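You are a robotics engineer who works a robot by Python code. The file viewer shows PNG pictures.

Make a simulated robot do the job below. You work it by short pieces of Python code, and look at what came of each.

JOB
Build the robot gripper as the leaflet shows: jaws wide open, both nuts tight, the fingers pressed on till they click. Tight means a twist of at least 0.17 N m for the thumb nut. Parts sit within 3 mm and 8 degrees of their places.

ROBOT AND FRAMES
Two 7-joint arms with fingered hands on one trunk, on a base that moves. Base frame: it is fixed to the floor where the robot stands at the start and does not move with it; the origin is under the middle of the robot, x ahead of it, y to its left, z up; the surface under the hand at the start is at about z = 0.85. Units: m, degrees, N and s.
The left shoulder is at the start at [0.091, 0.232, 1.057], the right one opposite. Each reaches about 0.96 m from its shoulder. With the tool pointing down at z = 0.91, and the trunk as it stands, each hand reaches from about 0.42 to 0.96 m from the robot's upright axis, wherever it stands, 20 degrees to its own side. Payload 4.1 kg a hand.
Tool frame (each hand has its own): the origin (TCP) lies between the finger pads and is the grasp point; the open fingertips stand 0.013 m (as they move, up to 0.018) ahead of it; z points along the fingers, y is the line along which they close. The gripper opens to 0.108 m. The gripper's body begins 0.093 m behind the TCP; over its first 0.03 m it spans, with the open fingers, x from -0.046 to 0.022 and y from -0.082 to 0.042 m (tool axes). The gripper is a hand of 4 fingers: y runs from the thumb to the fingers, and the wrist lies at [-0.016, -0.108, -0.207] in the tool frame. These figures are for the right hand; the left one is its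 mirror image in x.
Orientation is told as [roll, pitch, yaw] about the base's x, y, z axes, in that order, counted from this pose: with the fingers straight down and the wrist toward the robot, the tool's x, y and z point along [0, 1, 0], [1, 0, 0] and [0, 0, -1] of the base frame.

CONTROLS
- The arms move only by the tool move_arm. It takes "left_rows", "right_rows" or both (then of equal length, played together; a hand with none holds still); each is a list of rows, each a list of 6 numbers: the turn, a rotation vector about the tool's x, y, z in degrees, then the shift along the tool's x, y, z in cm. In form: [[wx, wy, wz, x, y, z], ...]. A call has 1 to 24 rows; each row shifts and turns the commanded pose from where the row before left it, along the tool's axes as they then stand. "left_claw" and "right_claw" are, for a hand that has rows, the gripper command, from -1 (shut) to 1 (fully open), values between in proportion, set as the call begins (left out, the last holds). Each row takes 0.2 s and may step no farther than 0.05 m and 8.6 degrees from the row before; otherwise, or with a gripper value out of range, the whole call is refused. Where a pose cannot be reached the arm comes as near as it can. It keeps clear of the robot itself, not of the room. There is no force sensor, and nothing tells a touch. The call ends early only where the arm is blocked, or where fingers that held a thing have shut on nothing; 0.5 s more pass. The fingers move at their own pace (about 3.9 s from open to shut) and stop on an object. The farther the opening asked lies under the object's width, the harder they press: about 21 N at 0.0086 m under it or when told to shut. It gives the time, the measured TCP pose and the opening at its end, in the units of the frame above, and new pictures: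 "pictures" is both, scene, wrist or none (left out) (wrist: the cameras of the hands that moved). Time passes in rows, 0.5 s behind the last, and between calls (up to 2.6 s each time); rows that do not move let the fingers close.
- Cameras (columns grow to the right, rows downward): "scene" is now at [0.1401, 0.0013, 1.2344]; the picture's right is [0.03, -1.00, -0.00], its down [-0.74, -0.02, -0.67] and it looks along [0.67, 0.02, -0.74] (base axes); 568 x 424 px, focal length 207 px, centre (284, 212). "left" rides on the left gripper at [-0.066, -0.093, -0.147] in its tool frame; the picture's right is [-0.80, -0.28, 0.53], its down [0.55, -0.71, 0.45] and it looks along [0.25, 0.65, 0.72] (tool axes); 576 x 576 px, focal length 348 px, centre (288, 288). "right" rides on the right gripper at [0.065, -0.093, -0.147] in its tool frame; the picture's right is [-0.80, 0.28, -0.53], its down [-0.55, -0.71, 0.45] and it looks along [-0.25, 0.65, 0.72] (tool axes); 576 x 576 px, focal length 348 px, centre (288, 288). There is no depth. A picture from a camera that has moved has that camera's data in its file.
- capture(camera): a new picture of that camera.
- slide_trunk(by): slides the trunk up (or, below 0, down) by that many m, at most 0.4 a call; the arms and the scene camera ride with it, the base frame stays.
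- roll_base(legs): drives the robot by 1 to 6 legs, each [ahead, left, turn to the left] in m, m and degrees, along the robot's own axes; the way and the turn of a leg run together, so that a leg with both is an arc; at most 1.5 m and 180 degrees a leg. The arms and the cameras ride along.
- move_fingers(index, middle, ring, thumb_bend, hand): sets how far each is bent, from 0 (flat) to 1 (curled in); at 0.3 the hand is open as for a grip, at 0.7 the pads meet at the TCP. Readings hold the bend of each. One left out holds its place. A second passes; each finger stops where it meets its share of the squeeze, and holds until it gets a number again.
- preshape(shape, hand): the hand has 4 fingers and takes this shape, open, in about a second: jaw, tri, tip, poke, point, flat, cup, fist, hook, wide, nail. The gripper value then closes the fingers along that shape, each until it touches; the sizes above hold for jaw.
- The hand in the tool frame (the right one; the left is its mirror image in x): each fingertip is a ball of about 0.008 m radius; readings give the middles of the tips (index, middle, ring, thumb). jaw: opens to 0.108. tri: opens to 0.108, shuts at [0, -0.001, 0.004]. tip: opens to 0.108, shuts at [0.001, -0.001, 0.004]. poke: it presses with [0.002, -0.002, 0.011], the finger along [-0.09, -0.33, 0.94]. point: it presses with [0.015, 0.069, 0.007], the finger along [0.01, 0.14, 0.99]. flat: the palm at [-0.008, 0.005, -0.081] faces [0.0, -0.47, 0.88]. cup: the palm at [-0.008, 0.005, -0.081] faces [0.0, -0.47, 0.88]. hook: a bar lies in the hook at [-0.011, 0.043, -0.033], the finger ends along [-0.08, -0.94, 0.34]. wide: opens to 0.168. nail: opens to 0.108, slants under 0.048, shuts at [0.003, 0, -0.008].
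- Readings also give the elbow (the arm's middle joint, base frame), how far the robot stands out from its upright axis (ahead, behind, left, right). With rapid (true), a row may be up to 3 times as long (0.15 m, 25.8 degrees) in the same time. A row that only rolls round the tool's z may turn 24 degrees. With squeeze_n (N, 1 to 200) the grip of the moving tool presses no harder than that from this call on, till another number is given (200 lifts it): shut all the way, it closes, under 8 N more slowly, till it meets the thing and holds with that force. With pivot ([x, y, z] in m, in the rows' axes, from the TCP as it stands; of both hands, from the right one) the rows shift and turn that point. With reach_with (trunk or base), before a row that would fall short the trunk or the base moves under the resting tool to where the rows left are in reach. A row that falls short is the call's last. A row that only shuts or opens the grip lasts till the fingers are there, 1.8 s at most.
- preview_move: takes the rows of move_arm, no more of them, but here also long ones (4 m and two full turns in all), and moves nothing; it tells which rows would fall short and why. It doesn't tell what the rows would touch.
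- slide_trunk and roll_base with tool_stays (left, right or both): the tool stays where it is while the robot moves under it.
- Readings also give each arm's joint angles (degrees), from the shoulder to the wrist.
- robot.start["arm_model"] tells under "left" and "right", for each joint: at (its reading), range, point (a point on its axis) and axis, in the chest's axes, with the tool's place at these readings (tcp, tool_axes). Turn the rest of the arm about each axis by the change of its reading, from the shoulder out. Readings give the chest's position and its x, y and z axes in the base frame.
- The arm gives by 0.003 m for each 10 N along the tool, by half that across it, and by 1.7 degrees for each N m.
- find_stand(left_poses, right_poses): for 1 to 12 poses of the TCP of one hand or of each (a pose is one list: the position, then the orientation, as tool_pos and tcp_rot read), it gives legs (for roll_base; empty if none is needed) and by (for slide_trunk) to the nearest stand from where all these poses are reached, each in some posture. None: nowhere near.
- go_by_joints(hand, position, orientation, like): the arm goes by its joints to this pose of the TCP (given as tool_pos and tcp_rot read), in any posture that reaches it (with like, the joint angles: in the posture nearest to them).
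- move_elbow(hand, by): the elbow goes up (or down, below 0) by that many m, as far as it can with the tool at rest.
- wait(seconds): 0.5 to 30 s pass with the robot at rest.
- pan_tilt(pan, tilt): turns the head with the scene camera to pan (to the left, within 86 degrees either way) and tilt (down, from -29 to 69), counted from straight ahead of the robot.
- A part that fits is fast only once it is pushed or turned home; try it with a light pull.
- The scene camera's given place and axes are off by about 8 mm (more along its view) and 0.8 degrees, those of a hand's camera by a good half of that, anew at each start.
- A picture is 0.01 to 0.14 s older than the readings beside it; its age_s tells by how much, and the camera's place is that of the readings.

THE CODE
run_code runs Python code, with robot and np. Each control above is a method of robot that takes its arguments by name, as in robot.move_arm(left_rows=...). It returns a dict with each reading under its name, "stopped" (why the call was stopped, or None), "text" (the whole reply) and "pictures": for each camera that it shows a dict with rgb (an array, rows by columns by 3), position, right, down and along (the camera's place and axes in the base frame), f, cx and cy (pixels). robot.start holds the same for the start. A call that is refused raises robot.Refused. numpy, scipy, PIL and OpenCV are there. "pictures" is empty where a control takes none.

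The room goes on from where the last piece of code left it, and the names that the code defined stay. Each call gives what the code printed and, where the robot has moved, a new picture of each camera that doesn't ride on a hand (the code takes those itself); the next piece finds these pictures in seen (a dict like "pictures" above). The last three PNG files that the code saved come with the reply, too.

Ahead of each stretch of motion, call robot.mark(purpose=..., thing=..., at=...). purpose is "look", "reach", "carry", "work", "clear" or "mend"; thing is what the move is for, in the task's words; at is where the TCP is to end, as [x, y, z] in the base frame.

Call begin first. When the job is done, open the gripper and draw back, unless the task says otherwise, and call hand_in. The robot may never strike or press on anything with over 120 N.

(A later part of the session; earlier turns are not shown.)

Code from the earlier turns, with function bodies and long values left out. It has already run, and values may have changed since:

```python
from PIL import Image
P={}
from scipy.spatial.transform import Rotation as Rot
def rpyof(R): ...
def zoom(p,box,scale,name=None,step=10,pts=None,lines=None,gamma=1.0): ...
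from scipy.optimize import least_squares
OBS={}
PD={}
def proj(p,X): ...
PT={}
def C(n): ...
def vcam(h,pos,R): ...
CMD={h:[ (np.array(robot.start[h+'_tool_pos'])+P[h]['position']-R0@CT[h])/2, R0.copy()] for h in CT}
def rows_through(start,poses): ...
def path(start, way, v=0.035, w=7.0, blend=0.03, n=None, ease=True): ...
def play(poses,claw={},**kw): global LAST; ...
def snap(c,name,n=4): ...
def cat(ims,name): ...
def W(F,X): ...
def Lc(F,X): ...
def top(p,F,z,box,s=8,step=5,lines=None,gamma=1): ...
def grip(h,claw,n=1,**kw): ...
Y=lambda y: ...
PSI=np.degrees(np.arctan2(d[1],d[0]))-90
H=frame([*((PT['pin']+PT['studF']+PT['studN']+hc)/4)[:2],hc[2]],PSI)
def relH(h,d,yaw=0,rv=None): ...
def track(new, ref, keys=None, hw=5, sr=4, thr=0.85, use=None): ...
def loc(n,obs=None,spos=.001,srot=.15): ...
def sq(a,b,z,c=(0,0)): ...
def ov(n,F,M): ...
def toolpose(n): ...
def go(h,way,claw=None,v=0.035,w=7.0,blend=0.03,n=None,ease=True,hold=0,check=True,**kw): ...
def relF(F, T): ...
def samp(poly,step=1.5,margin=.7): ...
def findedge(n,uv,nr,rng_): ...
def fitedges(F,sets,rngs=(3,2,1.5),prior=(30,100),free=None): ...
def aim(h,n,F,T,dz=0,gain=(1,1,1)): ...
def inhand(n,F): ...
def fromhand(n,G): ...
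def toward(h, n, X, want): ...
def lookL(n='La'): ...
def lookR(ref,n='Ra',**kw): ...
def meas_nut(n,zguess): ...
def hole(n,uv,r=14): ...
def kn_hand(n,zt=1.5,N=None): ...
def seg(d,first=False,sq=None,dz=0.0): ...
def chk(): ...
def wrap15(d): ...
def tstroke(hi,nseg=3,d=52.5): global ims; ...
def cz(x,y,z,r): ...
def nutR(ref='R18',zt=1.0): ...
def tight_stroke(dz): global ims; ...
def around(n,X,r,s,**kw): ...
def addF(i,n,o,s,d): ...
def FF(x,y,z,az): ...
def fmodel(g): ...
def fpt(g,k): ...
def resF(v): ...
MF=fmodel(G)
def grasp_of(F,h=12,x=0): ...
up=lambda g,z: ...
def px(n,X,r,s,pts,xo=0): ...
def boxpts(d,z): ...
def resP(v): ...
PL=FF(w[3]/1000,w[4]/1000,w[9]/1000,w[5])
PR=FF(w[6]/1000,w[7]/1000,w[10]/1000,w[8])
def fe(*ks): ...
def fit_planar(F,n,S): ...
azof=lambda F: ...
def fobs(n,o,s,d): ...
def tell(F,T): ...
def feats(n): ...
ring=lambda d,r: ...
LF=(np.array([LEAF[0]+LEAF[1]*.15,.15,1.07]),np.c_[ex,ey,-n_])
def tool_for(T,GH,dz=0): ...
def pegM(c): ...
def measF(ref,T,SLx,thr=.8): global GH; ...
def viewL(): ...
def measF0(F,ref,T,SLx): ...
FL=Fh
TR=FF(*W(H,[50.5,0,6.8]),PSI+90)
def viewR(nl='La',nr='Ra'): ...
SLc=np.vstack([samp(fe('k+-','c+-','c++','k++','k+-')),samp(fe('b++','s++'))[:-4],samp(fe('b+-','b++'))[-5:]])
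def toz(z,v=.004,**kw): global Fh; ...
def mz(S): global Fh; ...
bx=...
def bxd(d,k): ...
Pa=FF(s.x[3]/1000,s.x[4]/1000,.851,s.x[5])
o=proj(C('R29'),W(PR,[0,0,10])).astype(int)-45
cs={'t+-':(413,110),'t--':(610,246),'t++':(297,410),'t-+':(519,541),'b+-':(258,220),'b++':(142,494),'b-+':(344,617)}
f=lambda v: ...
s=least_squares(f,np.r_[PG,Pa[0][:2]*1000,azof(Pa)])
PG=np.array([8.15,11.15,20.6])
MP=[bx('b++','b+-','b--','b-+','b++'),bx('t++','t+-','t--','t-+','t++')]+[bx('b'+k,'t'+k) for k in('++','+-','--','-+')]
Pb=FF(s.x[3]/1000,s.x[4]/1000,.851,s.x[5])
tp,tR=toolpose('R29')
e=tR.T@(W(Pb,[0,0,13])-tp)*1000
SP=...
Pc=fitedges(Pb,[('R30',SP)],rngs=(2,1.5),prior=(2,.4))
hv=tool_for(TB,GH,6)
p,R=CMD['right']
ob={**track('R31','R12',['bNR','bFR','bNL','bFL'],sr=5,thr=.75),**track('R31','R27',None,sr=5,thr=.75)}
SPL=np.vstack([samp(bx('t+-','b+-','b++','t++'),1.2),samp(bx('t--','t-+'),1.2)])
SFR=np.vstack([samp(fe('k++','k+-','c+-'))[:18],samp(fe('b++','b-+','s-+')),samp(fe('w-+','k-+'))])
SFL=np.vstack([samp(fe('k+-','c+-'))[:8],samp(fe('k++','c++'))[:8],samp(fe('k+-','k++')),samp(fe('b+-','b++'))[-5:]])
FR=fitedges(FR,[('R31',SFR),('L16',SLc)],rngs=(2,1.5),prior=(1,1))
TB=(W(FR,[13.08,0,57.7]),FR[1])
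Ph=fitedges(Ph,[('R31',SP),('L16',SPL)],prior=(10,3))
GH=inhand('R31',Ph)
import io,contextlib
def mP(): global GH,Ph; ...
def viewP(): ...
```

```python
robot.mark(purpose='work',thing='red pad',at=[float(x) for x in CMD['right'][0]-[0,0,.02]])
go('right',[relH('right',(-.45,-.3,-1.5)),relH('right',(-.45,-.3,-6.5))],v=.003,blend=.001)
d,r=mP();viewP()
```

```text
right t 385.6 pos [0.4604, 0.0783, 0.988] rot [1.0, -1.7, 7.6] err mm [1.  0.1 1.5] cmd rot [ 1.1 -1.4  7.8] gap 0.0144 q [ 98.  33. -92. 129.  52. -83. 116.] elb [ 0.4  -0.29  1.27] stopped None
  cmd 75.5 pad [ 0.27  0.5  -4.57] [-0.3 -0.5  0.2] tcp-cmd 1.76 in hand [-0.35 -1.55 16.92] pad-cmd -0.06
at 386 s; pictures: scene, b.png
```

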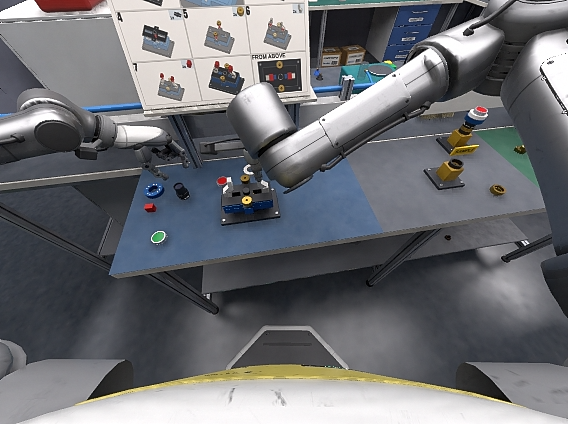

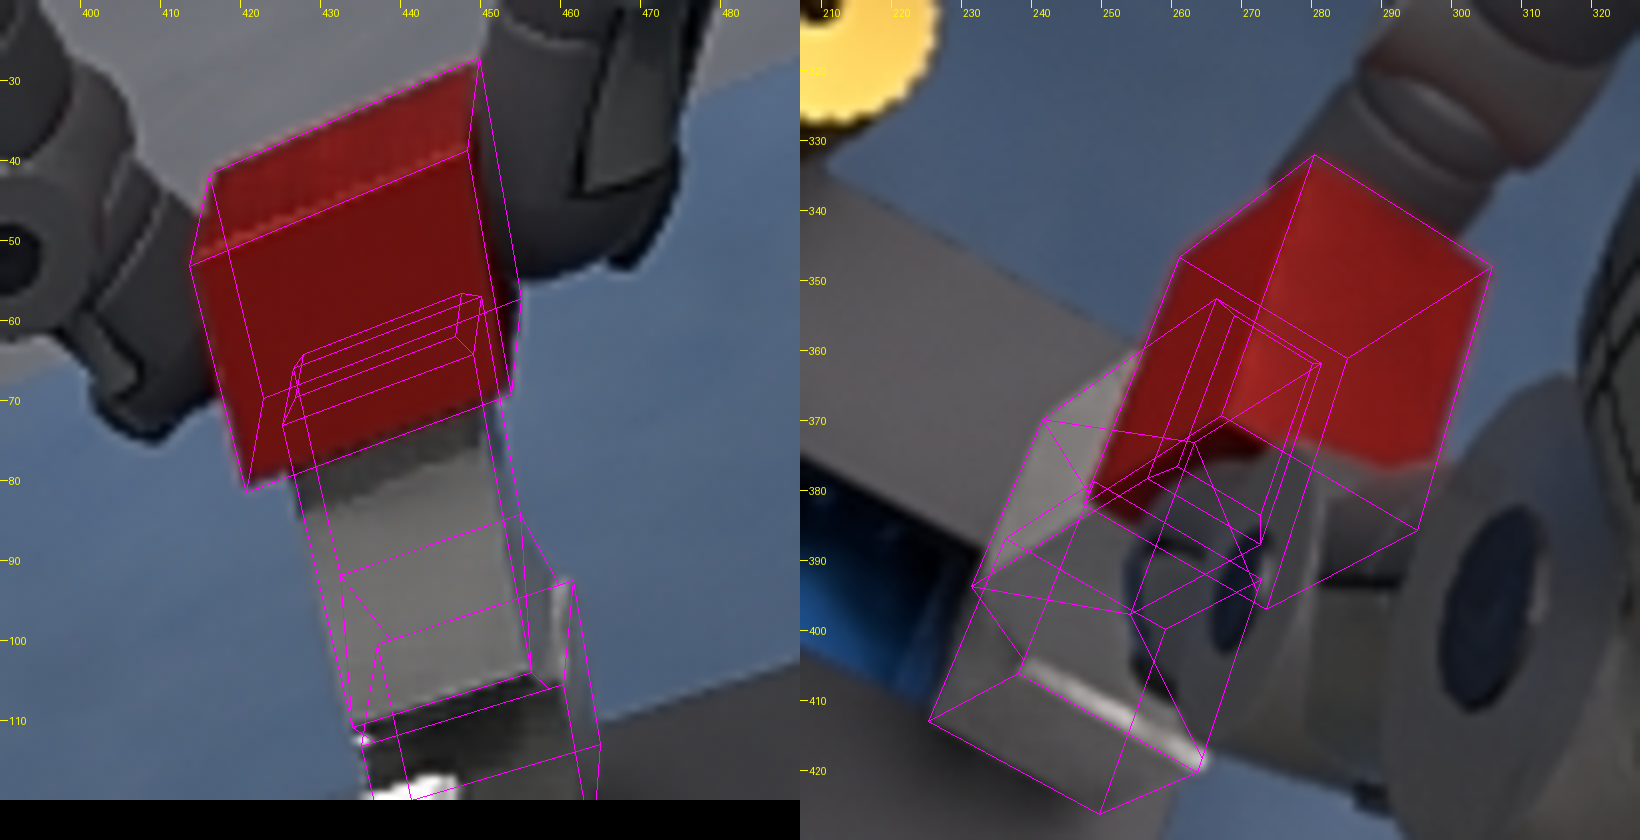

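```python
go('right',[relH('right',(-.1,-.3,-10))],v=.004);d,r=mP()
for i in range(3):
    d0=d[2];over=d[2]-Lc(H,CMD['right'][0])[2]+80
    if over>5.5: break
    go('right',[relH('right',(0,0,-min(5,7-over)))],v=.003,ease=False);d,r=mP()
    if abs(d[2]-d0)<.4 and d[2]-Lc(H,CMD['right'][0])[2]+80>5: break
viewP()
```

```text
right t 386.9 pos [0.4597, 0.0789, 0.9763] rot [1.0, -1.8, 7.6] err mm [ 0.6  0.6 -0.2] cmd rot [ 1.1 -1.4  7.8] gap 0.0144 q [ 97.  33. -93. 129.  50. -83. 116.] elb [ 0.4  -0.29  1.26] stopped None
  cmd 65.5 pad [  0.23  -0.11 -14.97] [ 0.1 -0.3  0.3] tcp-cmd 1.59 in hand [-0.39 -1.34 17.15] pad-cmd -0.46
right t 387.8 pos [0.4592, 0.0784, 0.9736] rot [1.0, -1.7, 7.8] err mm [0.1 0.1 2.1] cmd rot [ 1.1 -1.4  7.8] gap 0.0147 q [ 97.  32. -94. 128.  50. -82. 117.] elb [ 0.4  -0.29  1.26] stopped None
  cmd 60.5 pad [  0.39  -0.15 -17.91] [-0.6 -1.1  0.2] tcp-cmd 3.25 in hand [-0.62 -1.59 16.74] pad-cmd 1.60
right t 388.7 pos [0.4599, 0.0777, 0.9729] rot [1.1, -1.7, 7.6] err mm [ 0.8 -0.6  6.4] cmd rot [ 1.1 -1.4  7.8] gap 0.0152 q [ 97.  32. -94. 128.  50. -83. 117.] elb [ 0.4  -0.28  1.26] stopped None
  cmd 55.5 pad [  0.2   -0.13 -17.87] [-0.4 -1.3  0.1] tcp-cmd 7.18 in hand [-0.67 -1.72 15.62] pad-cmd 6.64
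at 389 s; pictures: scene, b.png
```

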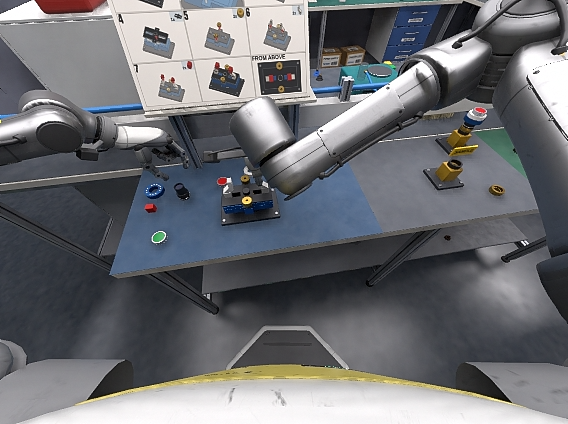

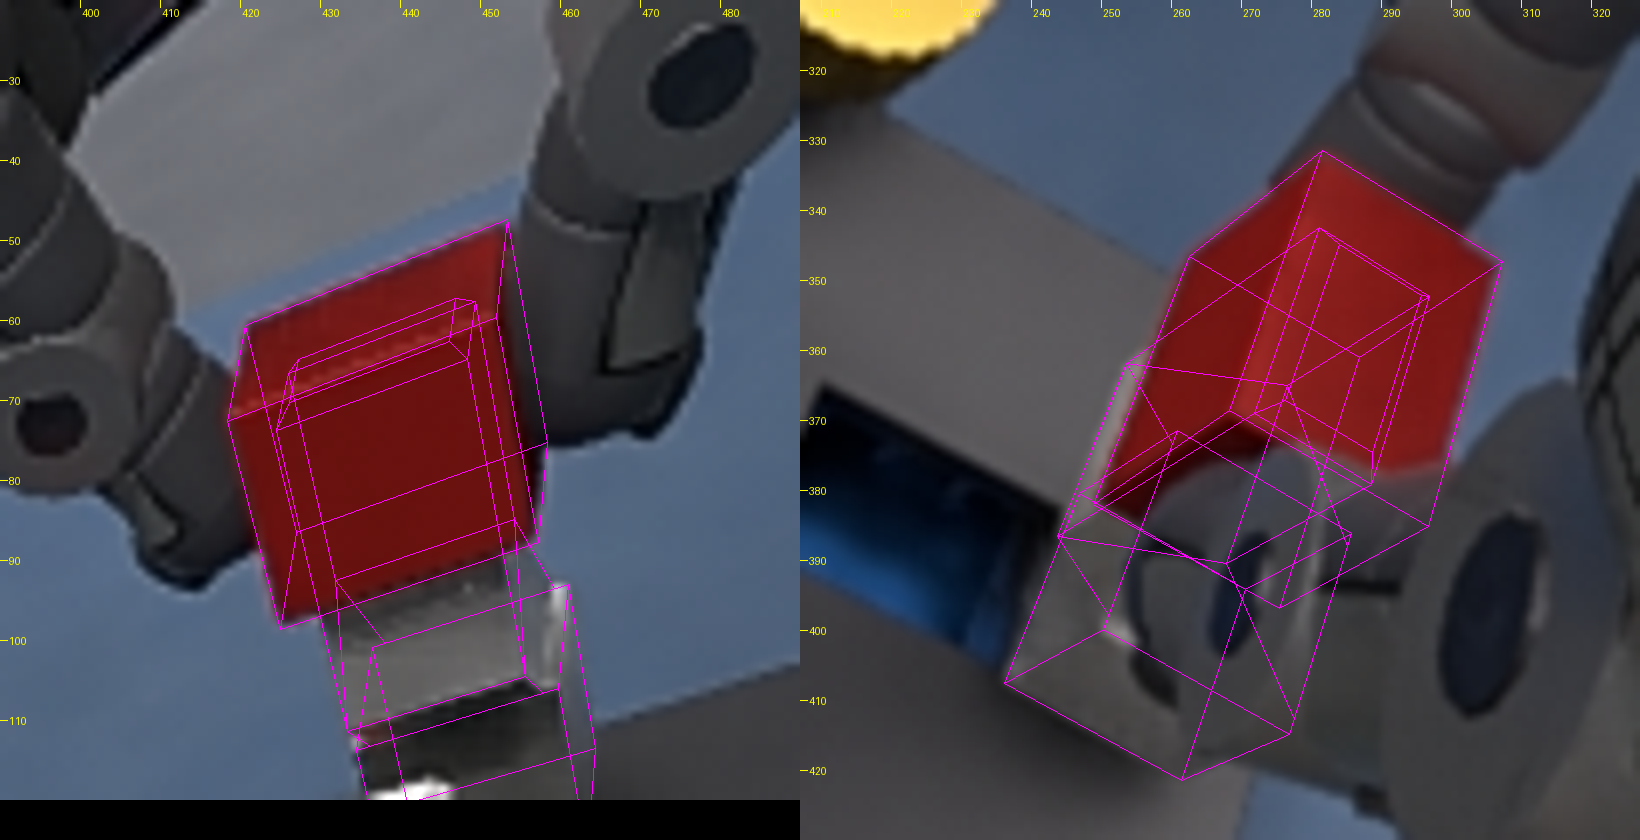

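```python
SFR2=np.vstack([samp(fe('k++','k+-')),samp(fe('b++','b-+')),samp(fe('b+-','b++'))[5:]])
def mF():
    with contextlib.redirect_stdout(io.StringIO()): F=fitedges(FR,[('Ra',SFR2),('La',SFL)],rngs=(2.5,1.5),prior=(.5,2))
    print('  finger',(H[1].T@(W(F,[13,0,30])-W(FR,[13,0,30]))*1000).round(2));return F
mF()
toz(63.7,v=.003,ease=False);d,r=mP();mF();viewP()
```

```text
finger [-0.05  0.07 -0.04]
right t 389.8 pos [0.4609, 0.0796, 0.9735] rot [1.1, -1.6, 7.5] err mm [ 1.8  1.3 -1.2] cmd rot [ 1.1 -1.4  7.8] gap 0.0149 q [ 97.  32. -93. 128.  50. -83. 117.] elb [ 0.4  -0.29  1.26] stopped None
  cmd 63.7 pad [  0.16   0.28 -17.24] [-0.1 -0.7  0.4] tcp-cmd 0.98 in hand [-0.53 -1.64 17.02] pad-cmd -0.94
  finger [-1.33  0.02  0.72]
at 390 s; pictures: scene, b.png
```

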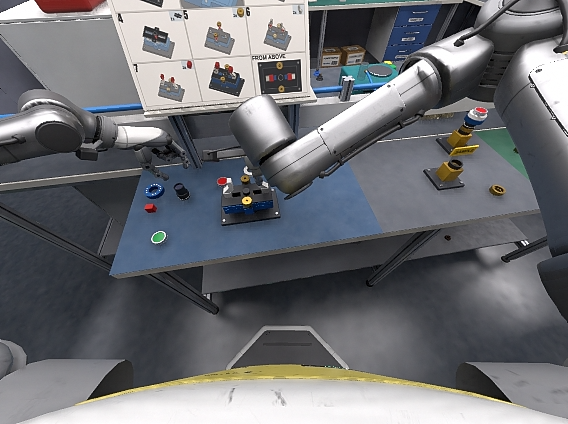

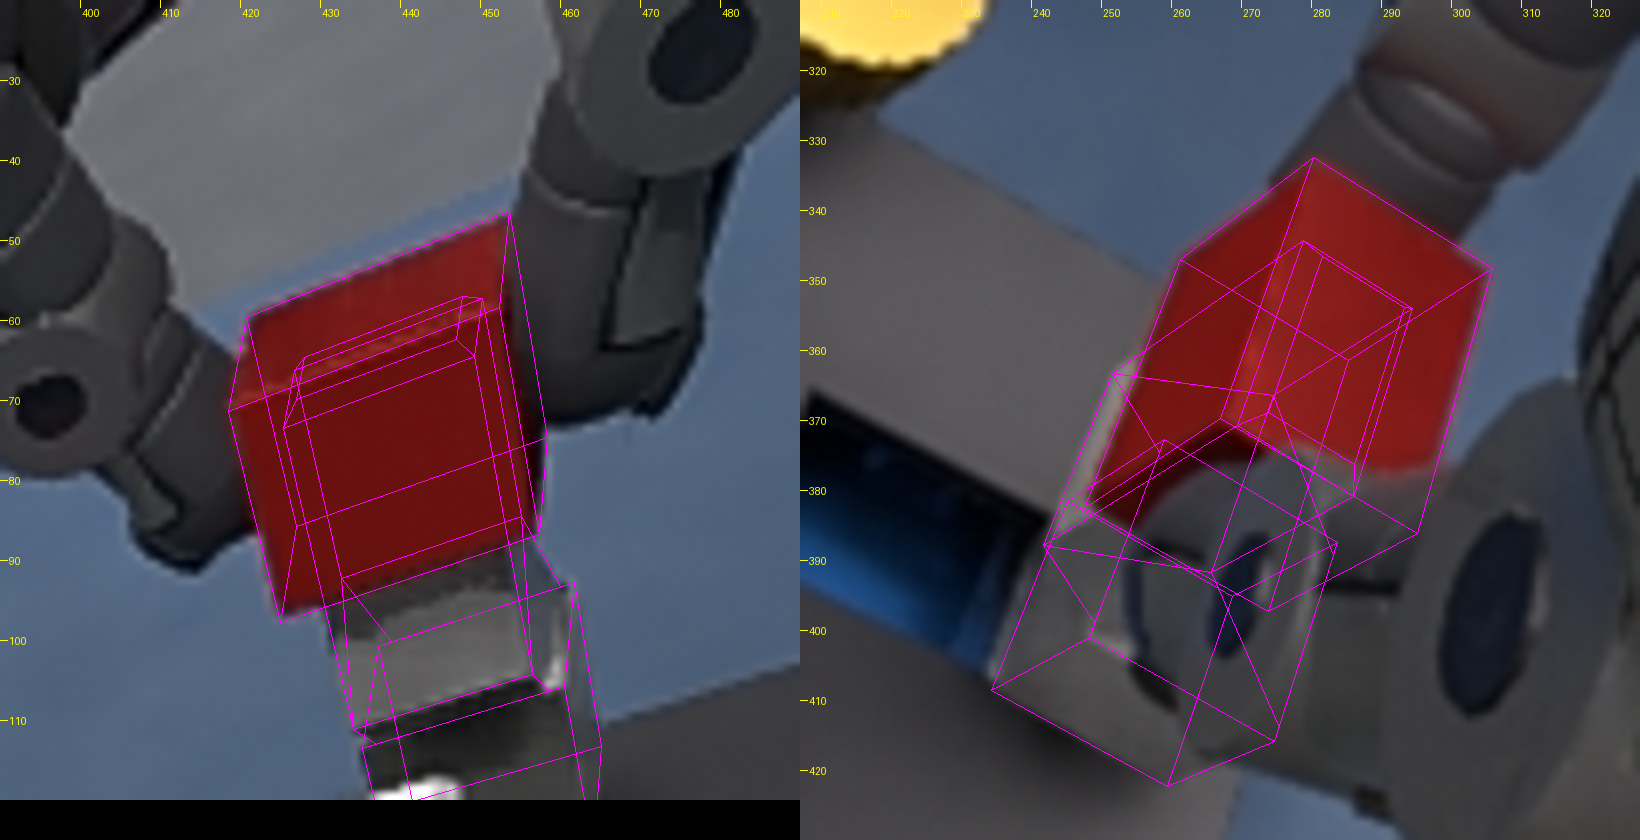

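```python
def edge_off(n,F,S):
    c=C(n);uv=proj(c,W(F,S[:,:3]));t=proj(c,W(F,S[:,:3]+.1*S[:,3:]))-uv;t/=np.linalg.norm(t,axis=1)[:,None];nr=np.c_[t[:,1],-t[:,0]]
    off,ok=findedge(n,uv,nr,1.5);dz=((proj(c,W(F,S[:,:3]+[0,0,1]))-uv)*nr).sum(1);return round(float(np.median((off/dz)[ok])),2),int(ok.sum())
for n in('L15','L16','QL2','La'): print(n,edge_off(n,FR,samp(fe('k+-','k++'),.7)),edge_off(n,FR,samp(fe('b+-','b++'),.7)[-12:]))
Fv=(W(H,[32.5,0,0]),np.c_[-H[1][:,1],H[1][:,2],-H[1][:,0]])
cat([top(C(n),Fv,0,(-14,8,18,52),16,step=4,gamma=.8) for n in('L16','La')],'a.png')
```

```text
L15 (-0.19, 22) (0.05, 12)
L16 (-0.12, 21) (0.09, 12)
QL2 (0.29, 22) (0.6, 12)
La (-0.07, 22) (0.17, 12)
at 390 s; pictures: a.png
```

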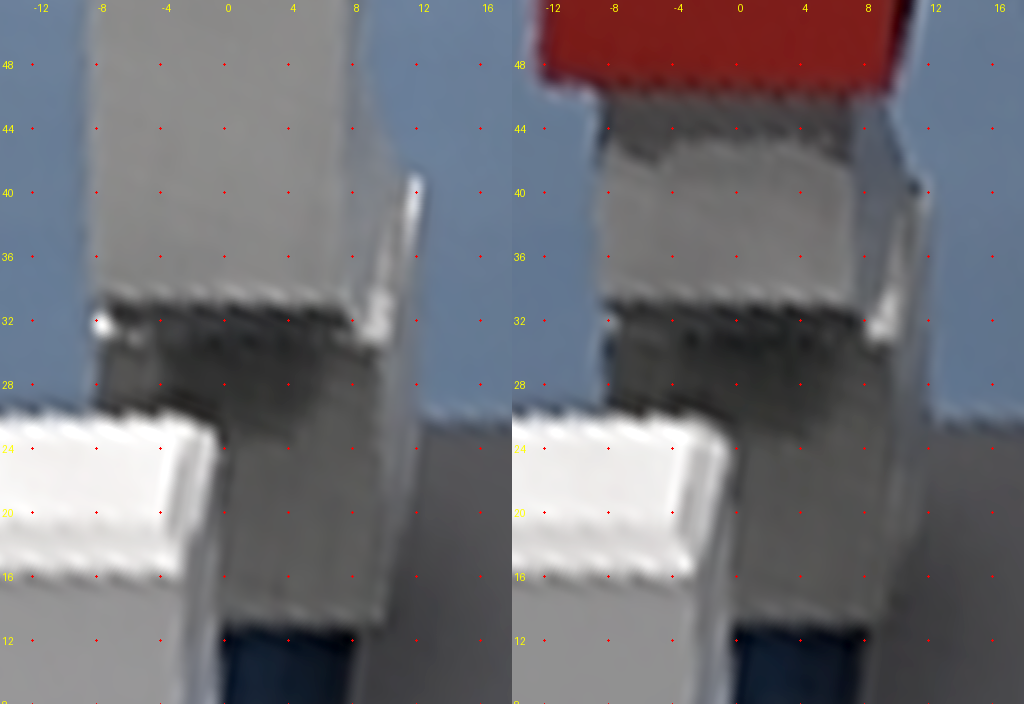

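```python
top(C('leaf'),LF,0,(-215,10,215,300),4,step=1000).save('a.png')
Ph0=(TB[0]+[0,0,-.0179],TB[1])
print(edge_off('La',Ph0,samp(bx('b+-','b++'),.7)),edge_off('La',Ph0,samp(bx('t--','t-+'),.7)))
```

```text
(0.73, 29) (0.6, 31)
at 390 s; pictures: a.png
```

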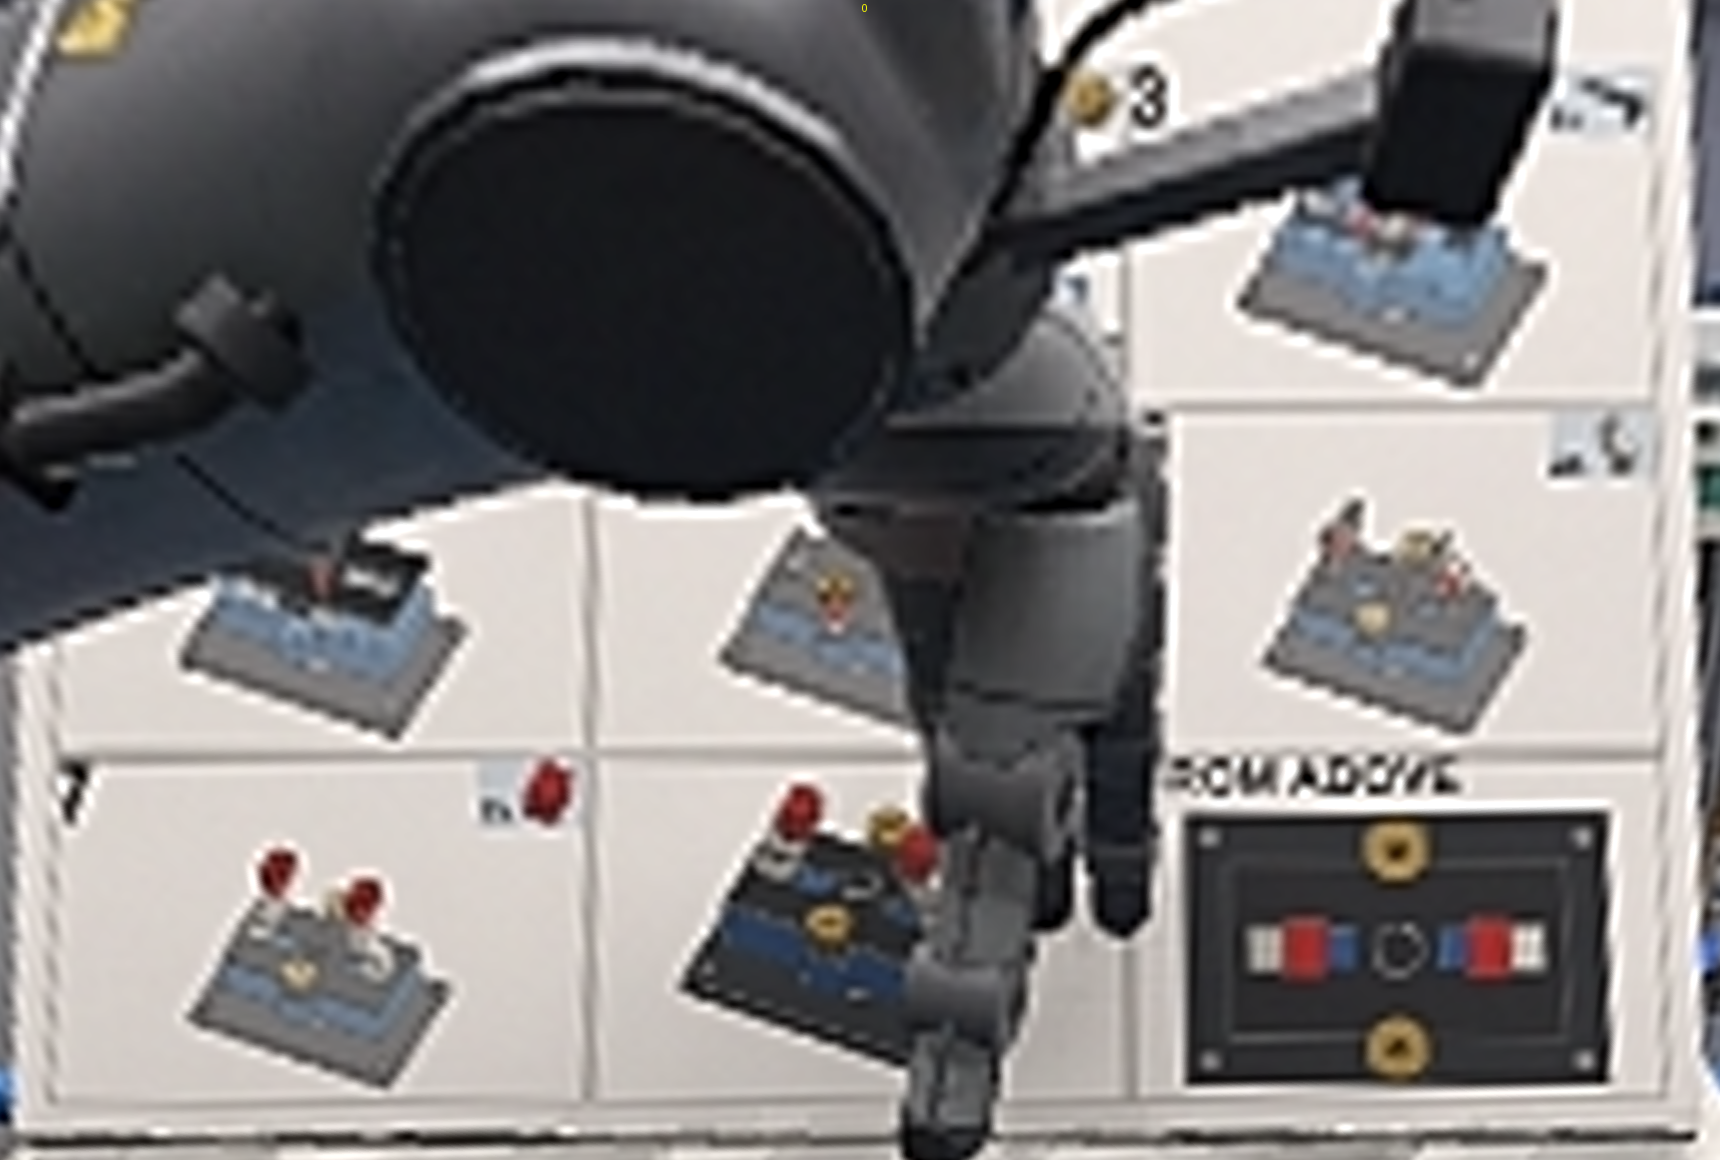

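```python
robot.mark(purpose='clear',thing='red pad',at=[float(x) for x in CMD['right'][0]+[0,0,.03]])
grip('right',-.3,1)
SPo=np.vstack([samp(bx('b-+','b++','b+-','t+-','t--','t-+'),1),samp(bx('b++','t++','t+-'),1.5)])
lookL();lookR('R31',thr=.75);Pq=fitedges(Ph,[('Ra',SPo),('La',SPL)],prior=(5,2));print([x.round(2) for x in relF(Pq,TB)])
print(edge_off('La',Ph0,samp(bx('b+-','b++'),.7)),edge_off('La',Ph0,samp(bx('t--','t-+'),.7)))
print(edge_off('La',FR,samp(fe('k+-','k++'),.7)),edge_off('La',FR,samp(fe('b+-','b++'),.7)[-12:]))
Ph=Pq;viewP()
```

```text
right t 391.3 pos [0.4609, 0.0797, 0.9736] rot [1.1, -1.6, 7.5] err mm [ 1.8  1.4 -1.1] cmd rot [ 1.1 -1.4  7.8] gap 0.0386 q [ 97.  32. -93. 128.  50. -83. 117.] elb [ 0.4  -0.29  1.26] stopped None
tips [[0.5, 26.9, 4.6], [-10.1, -4.4, -51.9], [-27.7, -7.5, -61.3], [-1.9, -27.7, 2.9]] [0.55, 0.94, 0.96, 0.55]
La cam-derived tool err mm [-0.2 -0.6 -0.6] deg [ 0.14 -0.09 -0.19]
La loc [ 0.   -0.06 -0.03] [0.8 0.4 0.8] {'bNL': 0.1, 'bFL': 0.1, 'hbF': 0.2, 'ebN': 0.3, 'ebF': 0.4, 'pN': 0.1, 'pF': 0.2}
Ra cam-derived tool err mm [1.5 1.6 2.1] deg [-0.04 -0.26 -0.11]
Ra loc [-0.07 -0.06  0.12] [-0.3 -0.5 -1. ] {'bNR': 0.2, 'nA': 0.1, 'nB': 0.1}
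edge fit n [120, 67] med 0.19
[array([  0.57,   0.23, -17.87]), array([ 0.45, -1.44, -0.97])]
(0.33, 31) (0.17, 31)
(-0.15, 21) (0.05, 12)
at 391 s; pictures: scene, b.png
```

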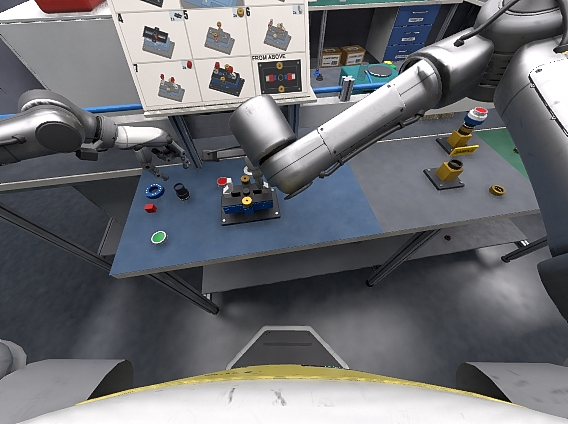

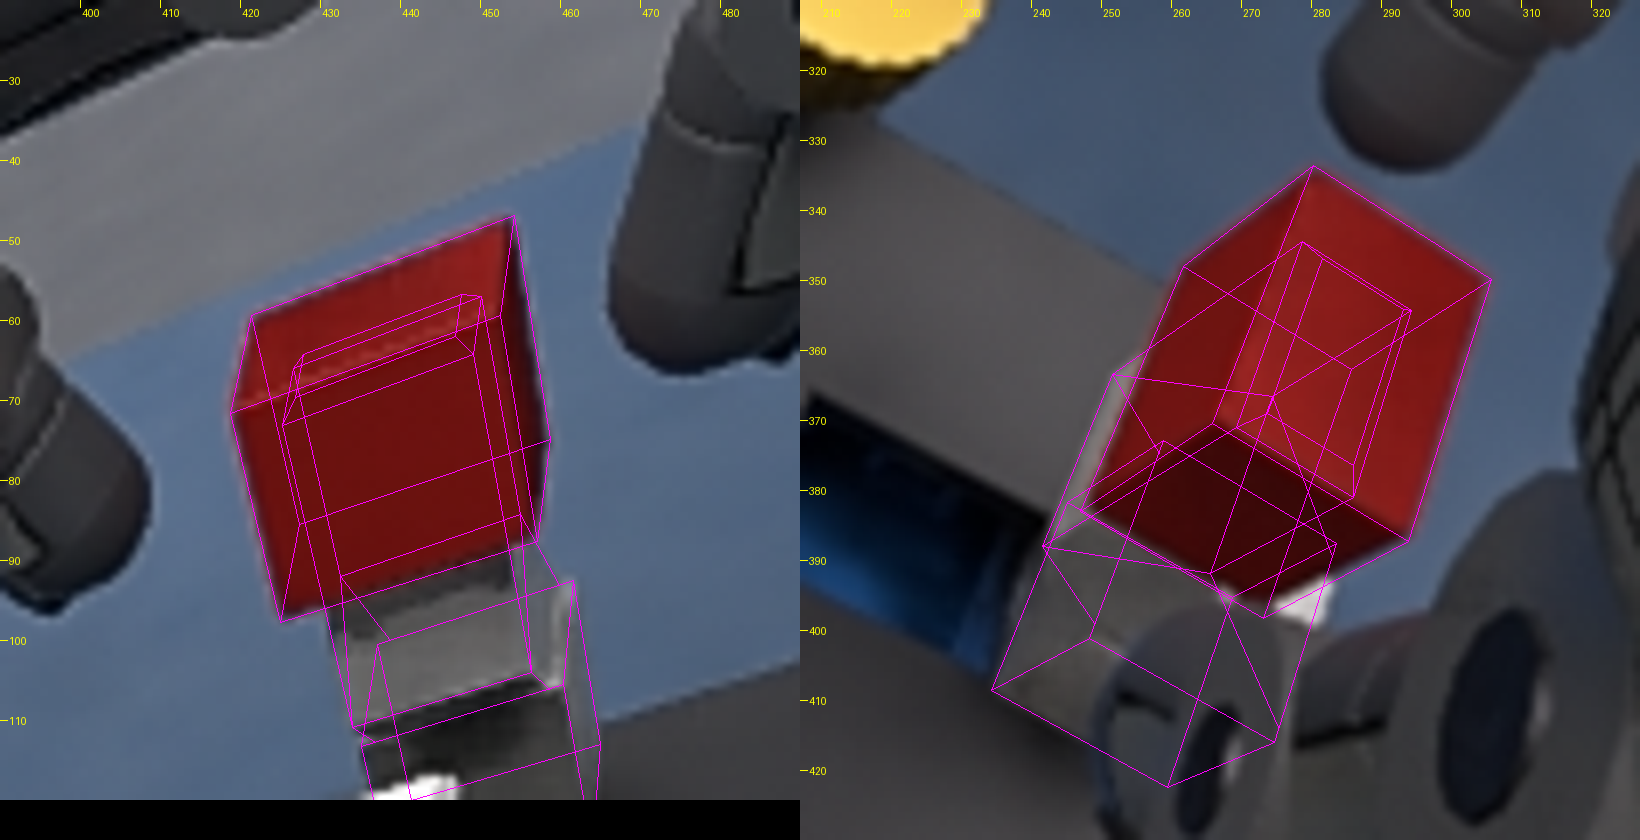

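```python
PadR=Pq
B=(np.array([PL[0][0],PL[0][1],.851]),Rot.from_euler('z',7.1-90,degrees=True).as_matrix())
cat([top(C(n),B,z,(-60,-50,110,110),4,step=10,lines=[sq(11.15,8.15,0)[:,:2]]) for n,z in(('N2',0),('N2',12))],'a.png')
cat([top(C(n),B,z,(-60,-50,110,110),4,step=10,lines=[sq(11.15,8.15,0)[:,:2]]) for n,z in(('R19',12),('S5',12))],'b.png')
for y0,y1 in((7.1,PSI-90),(-82.9,PSI-180)):
    pl=(W(PL,[0,0,17]),Y(y0))
    t=robot.preview_move(left_rows=rows_through(CMD['left'],[up(pl,.93),pl,up(pl,.93),(W(H,[-37,0,92]),Y(y1)),(W(H,[-37,0,58]),Y(y1))]))['text'];print(t.split('\n')[0][:250])
```

```text
every row is in reach
every row is in reach
at 391 s; pictures: scene, a.png, b.png
```

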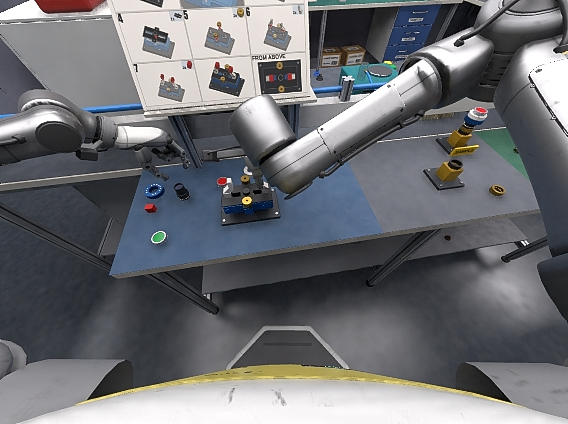

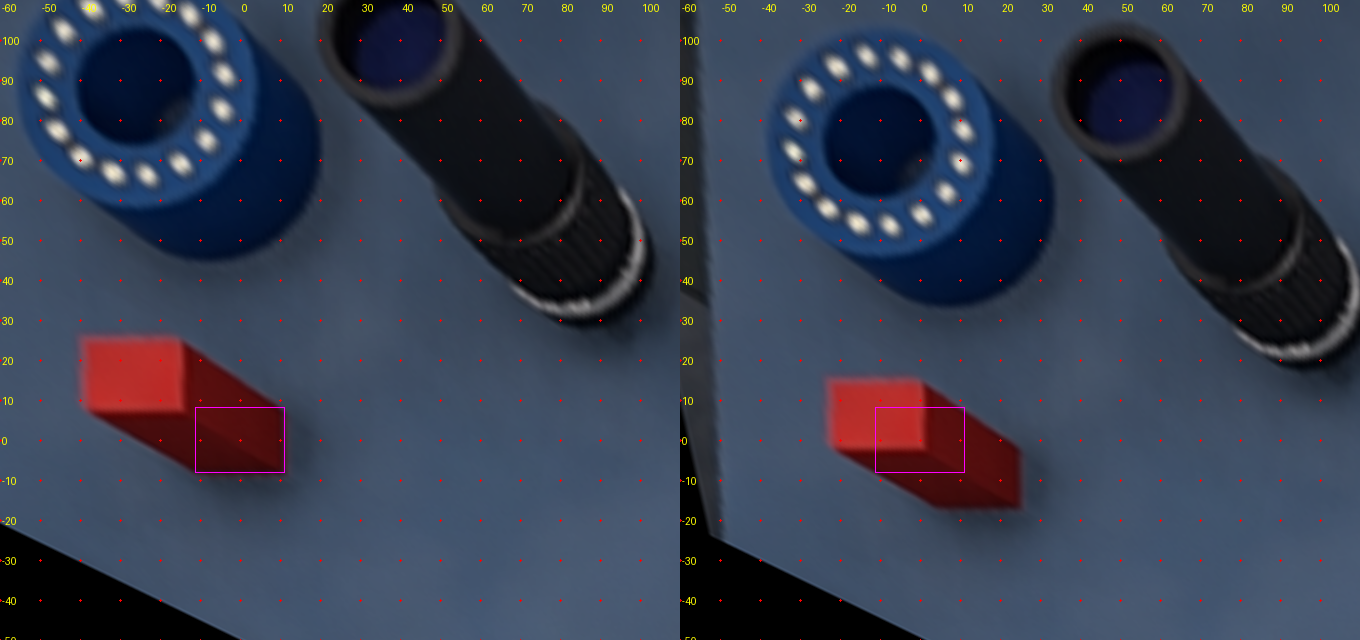

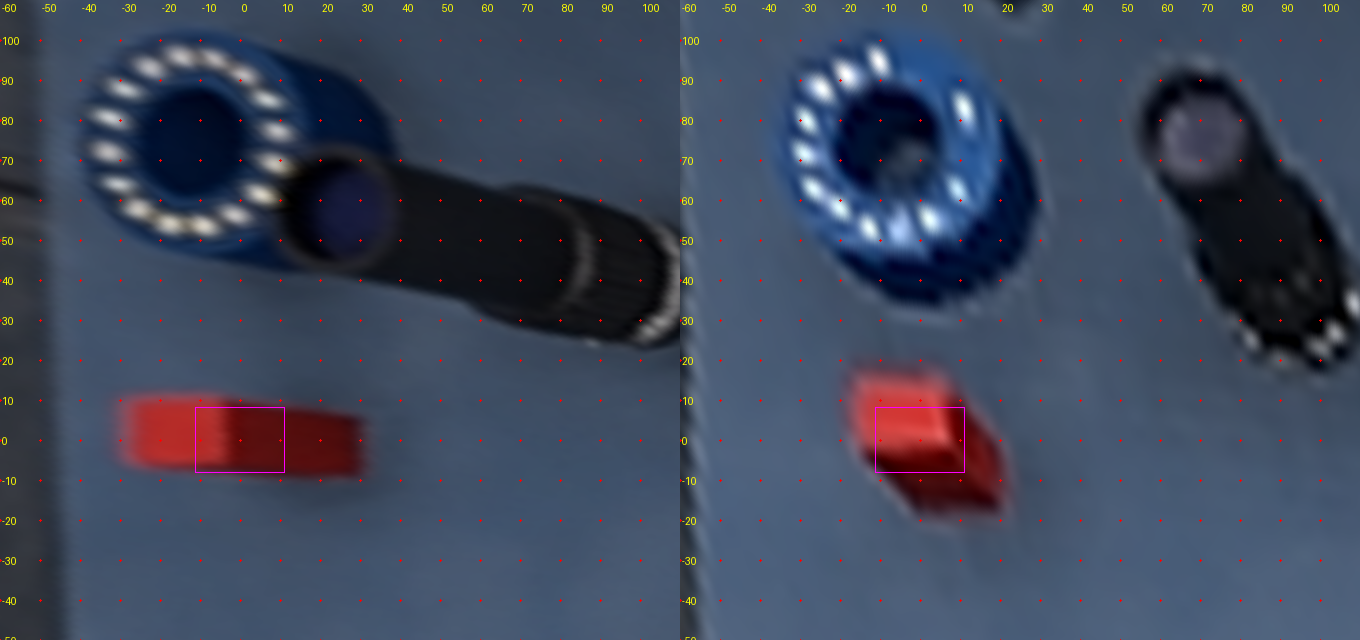

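```python
obsR=(np.array([.445,-.005,.975]),Y(50))
vc=vcam('right',*obsR);print(proj(vc,np.array([W(H,[-37,0,z]) for z in(45,95)])),proj(vc,np.array([PT[k] for k in('bNL','bNR','nA','nB')])))
p,R=CMD['right'];Rl=Y(7.1);gl2=(W(PL,[0,0,13])-Rl@np.array([0,-.6,4.6])/1000,Rl)
robot.mark(purpose='reach',thing='second red pad',at=[float(x) for x in gl2[0]])
pl_=path(CMD['left'],[(np.array([gl2[0][0]+.005,gl2[0][1]-.01,.945]),Rl),up(gl2,.903)],v=.025,w=7,blend=.015);n=len(pl_)
pr_=path(CMD['right'],[(p+[0,0,.028],R),(np.array([.45,.02,1.0]),Y(35)),obsR],v=.015,w=7,blend=.006,n=n)
print(n,[robot.preview_move(**{h+'_rows':rows_through(CMD[h],q)})['text'].split('\n')[0] for h,q in(('left',pl_),('right',pr_))])
print(np.array([Lc(H,q[0]) for q in pr_]).round())
```

```text
[[205.0671 148.1822]
 [235.9792  86.3103]] [[ 99.2318 187.3552]
 [162.2629 355.7367]
 [158.9532 212.7458]
 [257.639  208.5094]]
11 ['every row is in reach', 'every row is in reach']
[[ 39.   0.  69.]
 [ 39.   0.  81.]
 [ 41.  -1.  91.]
 [ 52.  -5.  91.]
 [ 64.  -9.  90.]
 [ 76. -13.  90.]
 [ 88. -17.  89.]
 [ 98. -20.  85.]
 [107. -23.  76.]
 [115. -27.  67.]
 [118. -28.  64.]]
at 391 s; pictures: scene
```

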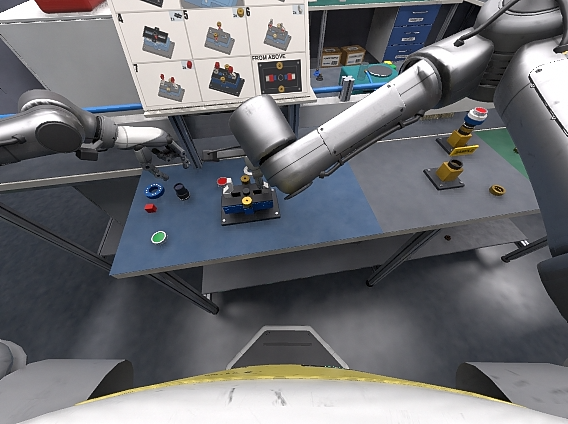

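```python
play({'left':pl_+pl_[-1:],'right':pr_+pr_[-1:]},{'left':-.42})
snap('left','L17');snap('right','R32')
ob={**track('R32','R12',['bNR','bFR','bNL','bFL'],sr=5,thr=.75)}
for k in('nA','nB'):
    u=hole('R32',proj(C('R32'),PT[k]),10)
    if u is not None: ob[k]=u
loc('R32',ob,spos=.0015)
PL2=FF(*PL[0],7.1)
cat([Image.fromarray(P['L17']['rgb']),zoom(P['R32'],(0,0,576,576),1,step=0,pts=list(ob.values()))],'a.png')
cat([around('L17',W(PL,[0,0,10]),45,7,lines=ov('L17',PL2,MP)),zoom(P['R32'],(160,100,300,280),5,lines=ov('R32',FL,MF)+ov('R32',PadR,MP))],'b.png')
```

```text
left t 394.2 pos [0.4426, 0.4111, 0.9033] rot [0.0, -0.1, 6.7] err mm [1.5 0.1 0.3] cmd rot [0.  0.  7.1] gap 0.0304 q [ 21.  96. -46. 137.  35. -54.  79.] elb [0.07 0.62 1.21] stopped None
right t 394.2 pos [0.4449, -0.0044, 0.9751] rot [-0.1, 0.0, 49.9] err mm [-0.1  0.6  0.1] cmd rot [ 0.  0. 50.] gap 0.0386 q [ 92.  55. -96. 136.  49. -49.  69.] elb [ 0.35 -0.43  1.27] stopped None
L17 cam-derived tool err mm [ 1.9 -0.6 -1.1] deg [-0.06 -0.21 -0.51]
R32 cam-derived tool err mm [0.7 0.3 2.4] deg [-0.11 -0.12 -0.02]
R32 loc [0.05 0.06 0.01] [-0.6  0.1 -0.5] {'bNL': 0.2, 'bNR': 0.5, 'nA': 0.4, 'nB': 1.6}
at 394 s; pictures: scene, a.png, b.png
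```

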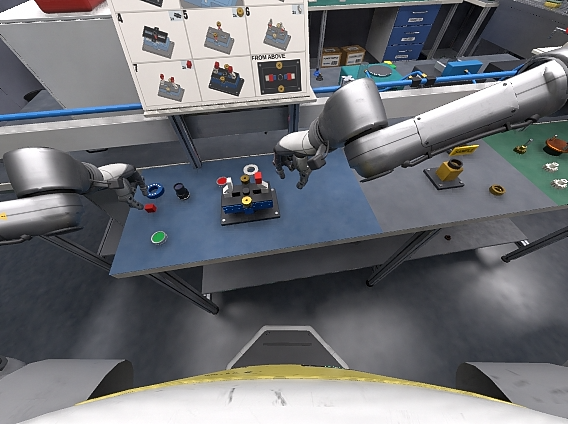

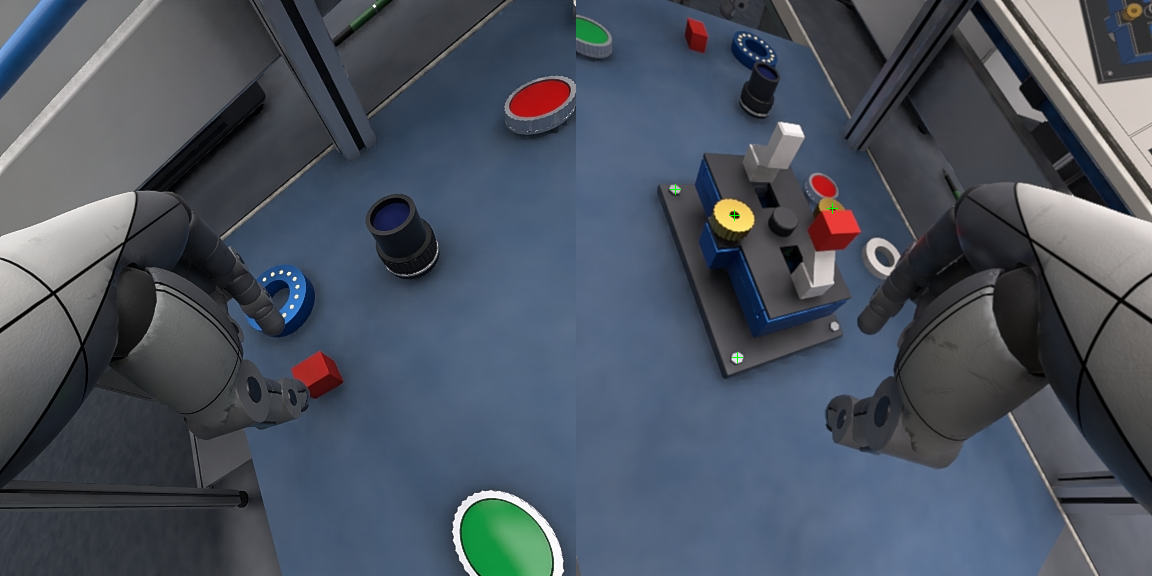

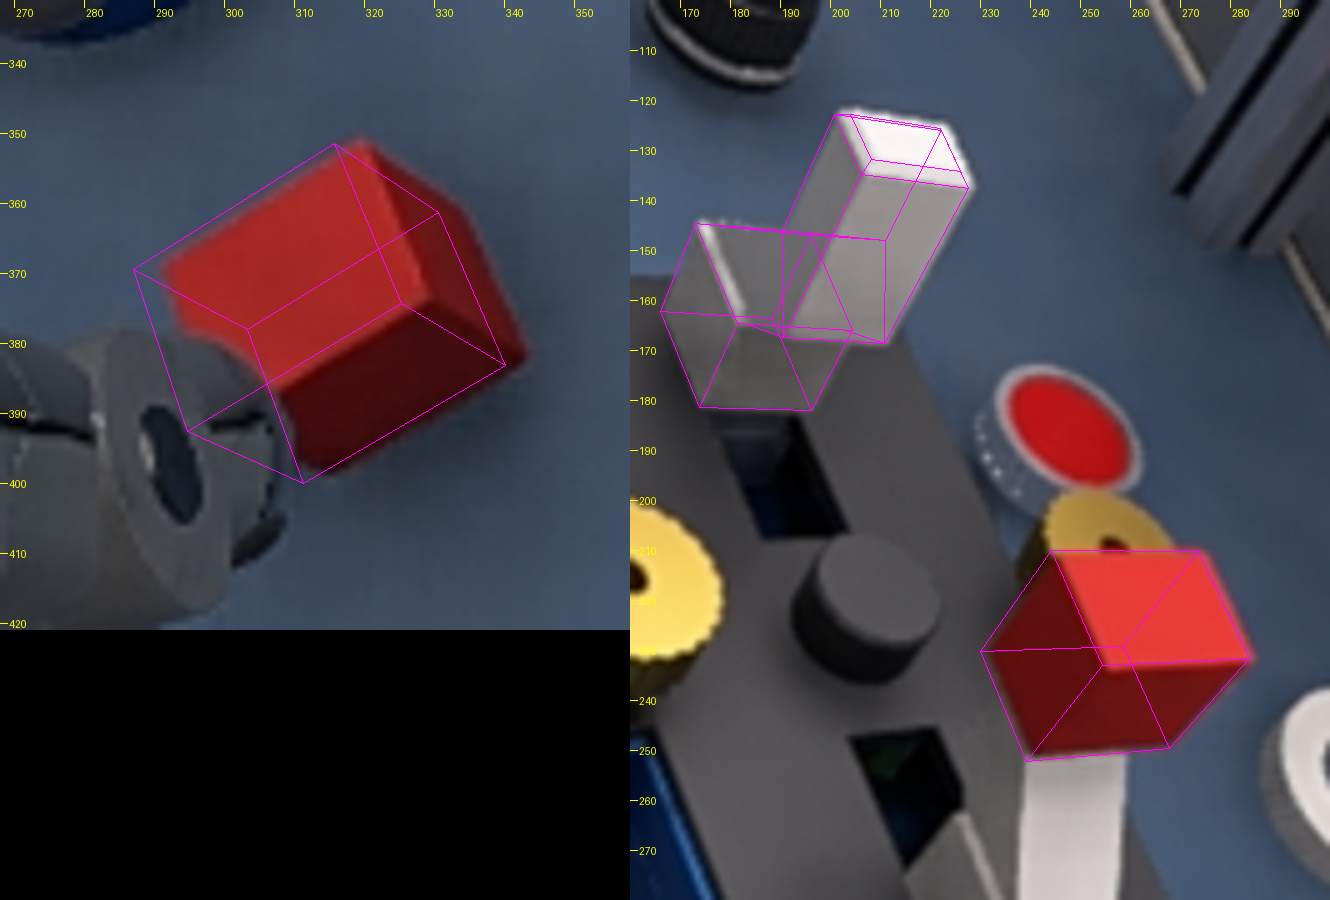

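```python
o=proj(C('L17'),W(PL,[0,0,10])).astype(int)-45
cs={'t+-':(363,136),'t++':(160,262),'t--':(427,300),'b+-':(464,204),'b--':(530,357),'b-+':(327,477)}
f=lambda v:np.concatenate([proj(C('L17'),W(FF(v[0]/1000,v[1]/1000,.851,v[2]),bxd(PG,k)))-(o+np.array(u)/7) for k,u in cs.items()])
s=least_squares(f,np.r_[PL[0][:2]*1000,7.1]);print(s.x.round(2),s.fun.round(1))
Pa=FF(s.x[0]/1000,s.x[1]/1000,.851,s.x[2]);tp,tR=toolpose('L17');print(tp-CMD['left'][0],rpyof(tR))
t=toward('left','L17',W(Pa,[0,0,13]),(0,-.6,4.8));print((t[0]-gl2[0])*1000,t[0]);Rg=Y(7.1+azof(Pa)-rpyof(tR)[2])
go('left',[(np.r_[t[0][:2],.89],Rg),(t[0],Rg)],v=.015)
snap('left','L18')
SQ=np.vstack([samp(bx('t++','t+-','b+-','b--','t--'),1),samp(bx('t--','t+-'),1.5),samp(bx('b--','b-+'),1)[:6],samp(bx('t++','t-+'),1)[:6],samp(bx('t--','t-+'),1)[:6]])
Pb=fit_planar(Pa,'L18',SQ);tp,tR=toolpose('L18');e=tR.T@(W(Pb,[0,0,13])-tp)*1000;print(e,azof(Pb)-rpyof(tR)[2])
ims=[around('L18',W(PL,[0,0,10]),55,7,lines=ov('L18',Pb,MP))]
if np.abs(e-[0,-.6,4.6]).max()<1.8:
    grip('left',-1,2,squeeze_n=200);snap('left','L19');ims.append(around('L19',W(PL,[0,0,10]),55,7,lines=ov('L19',Pb,MP)))
cat(ims,'b.png')
```

```text
[440.09 408.27   6.59] [-0.2 -0.  -0.4 -0.2  0.2 -0.4  0.   0.3  0.2  0.4 -0.  -0. ]
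[ 0.0019 -0.0006 -0.0011] [-0.0834 -0.2003  6.5859]
[-2.2862 -2.0316  1.414 ] [0.4388 0.4089 0.8699]
left t 395.3 pos [0.4386, 0.4093, 0.8702] rot [0.0, -0.1, 6.7] err mm [-0.2  0.4  0.3] cmd rot [0.  0.  7.1] gap 0.0304 q [ 18.  92. -47. 135.  29. -54.  80.] elb [0.07 0.62 1.18] stopped None
L18 cam-derived tool err mm [ 1.6 -0.8  0.2] deg [-0.05 -0.08 -0.34]
planar fit 106 0.18
[-0.014  -0.2574  6.0511] 1.2128996859863745
left t 397.2 pos [0.4387, 0.4091, 0.87] rot [0.0, -0.1, 6.7] err mm [-0.1  0.2  0.1] cmd rot [0.  0.  7.1] gap 0.011 q [ 18.  92. -47. 135.  29. -54.  80.] elb [0.07 0.62 1.18] stopped None
tips [[-2.3, 12.9, 3.9], [9.9, -4.0, -58.4], [26.8, -7.3, -67.2], [-0.3, -14.4, 2.5]] [0.67, 0.98, 1.0, 0.65]
L19 cam-derived tool err mm [ 1.7 -1.  -0.1] deg [-0.06 -0.08 -0.32]
at 397 s; pictures: scene, b.png
```

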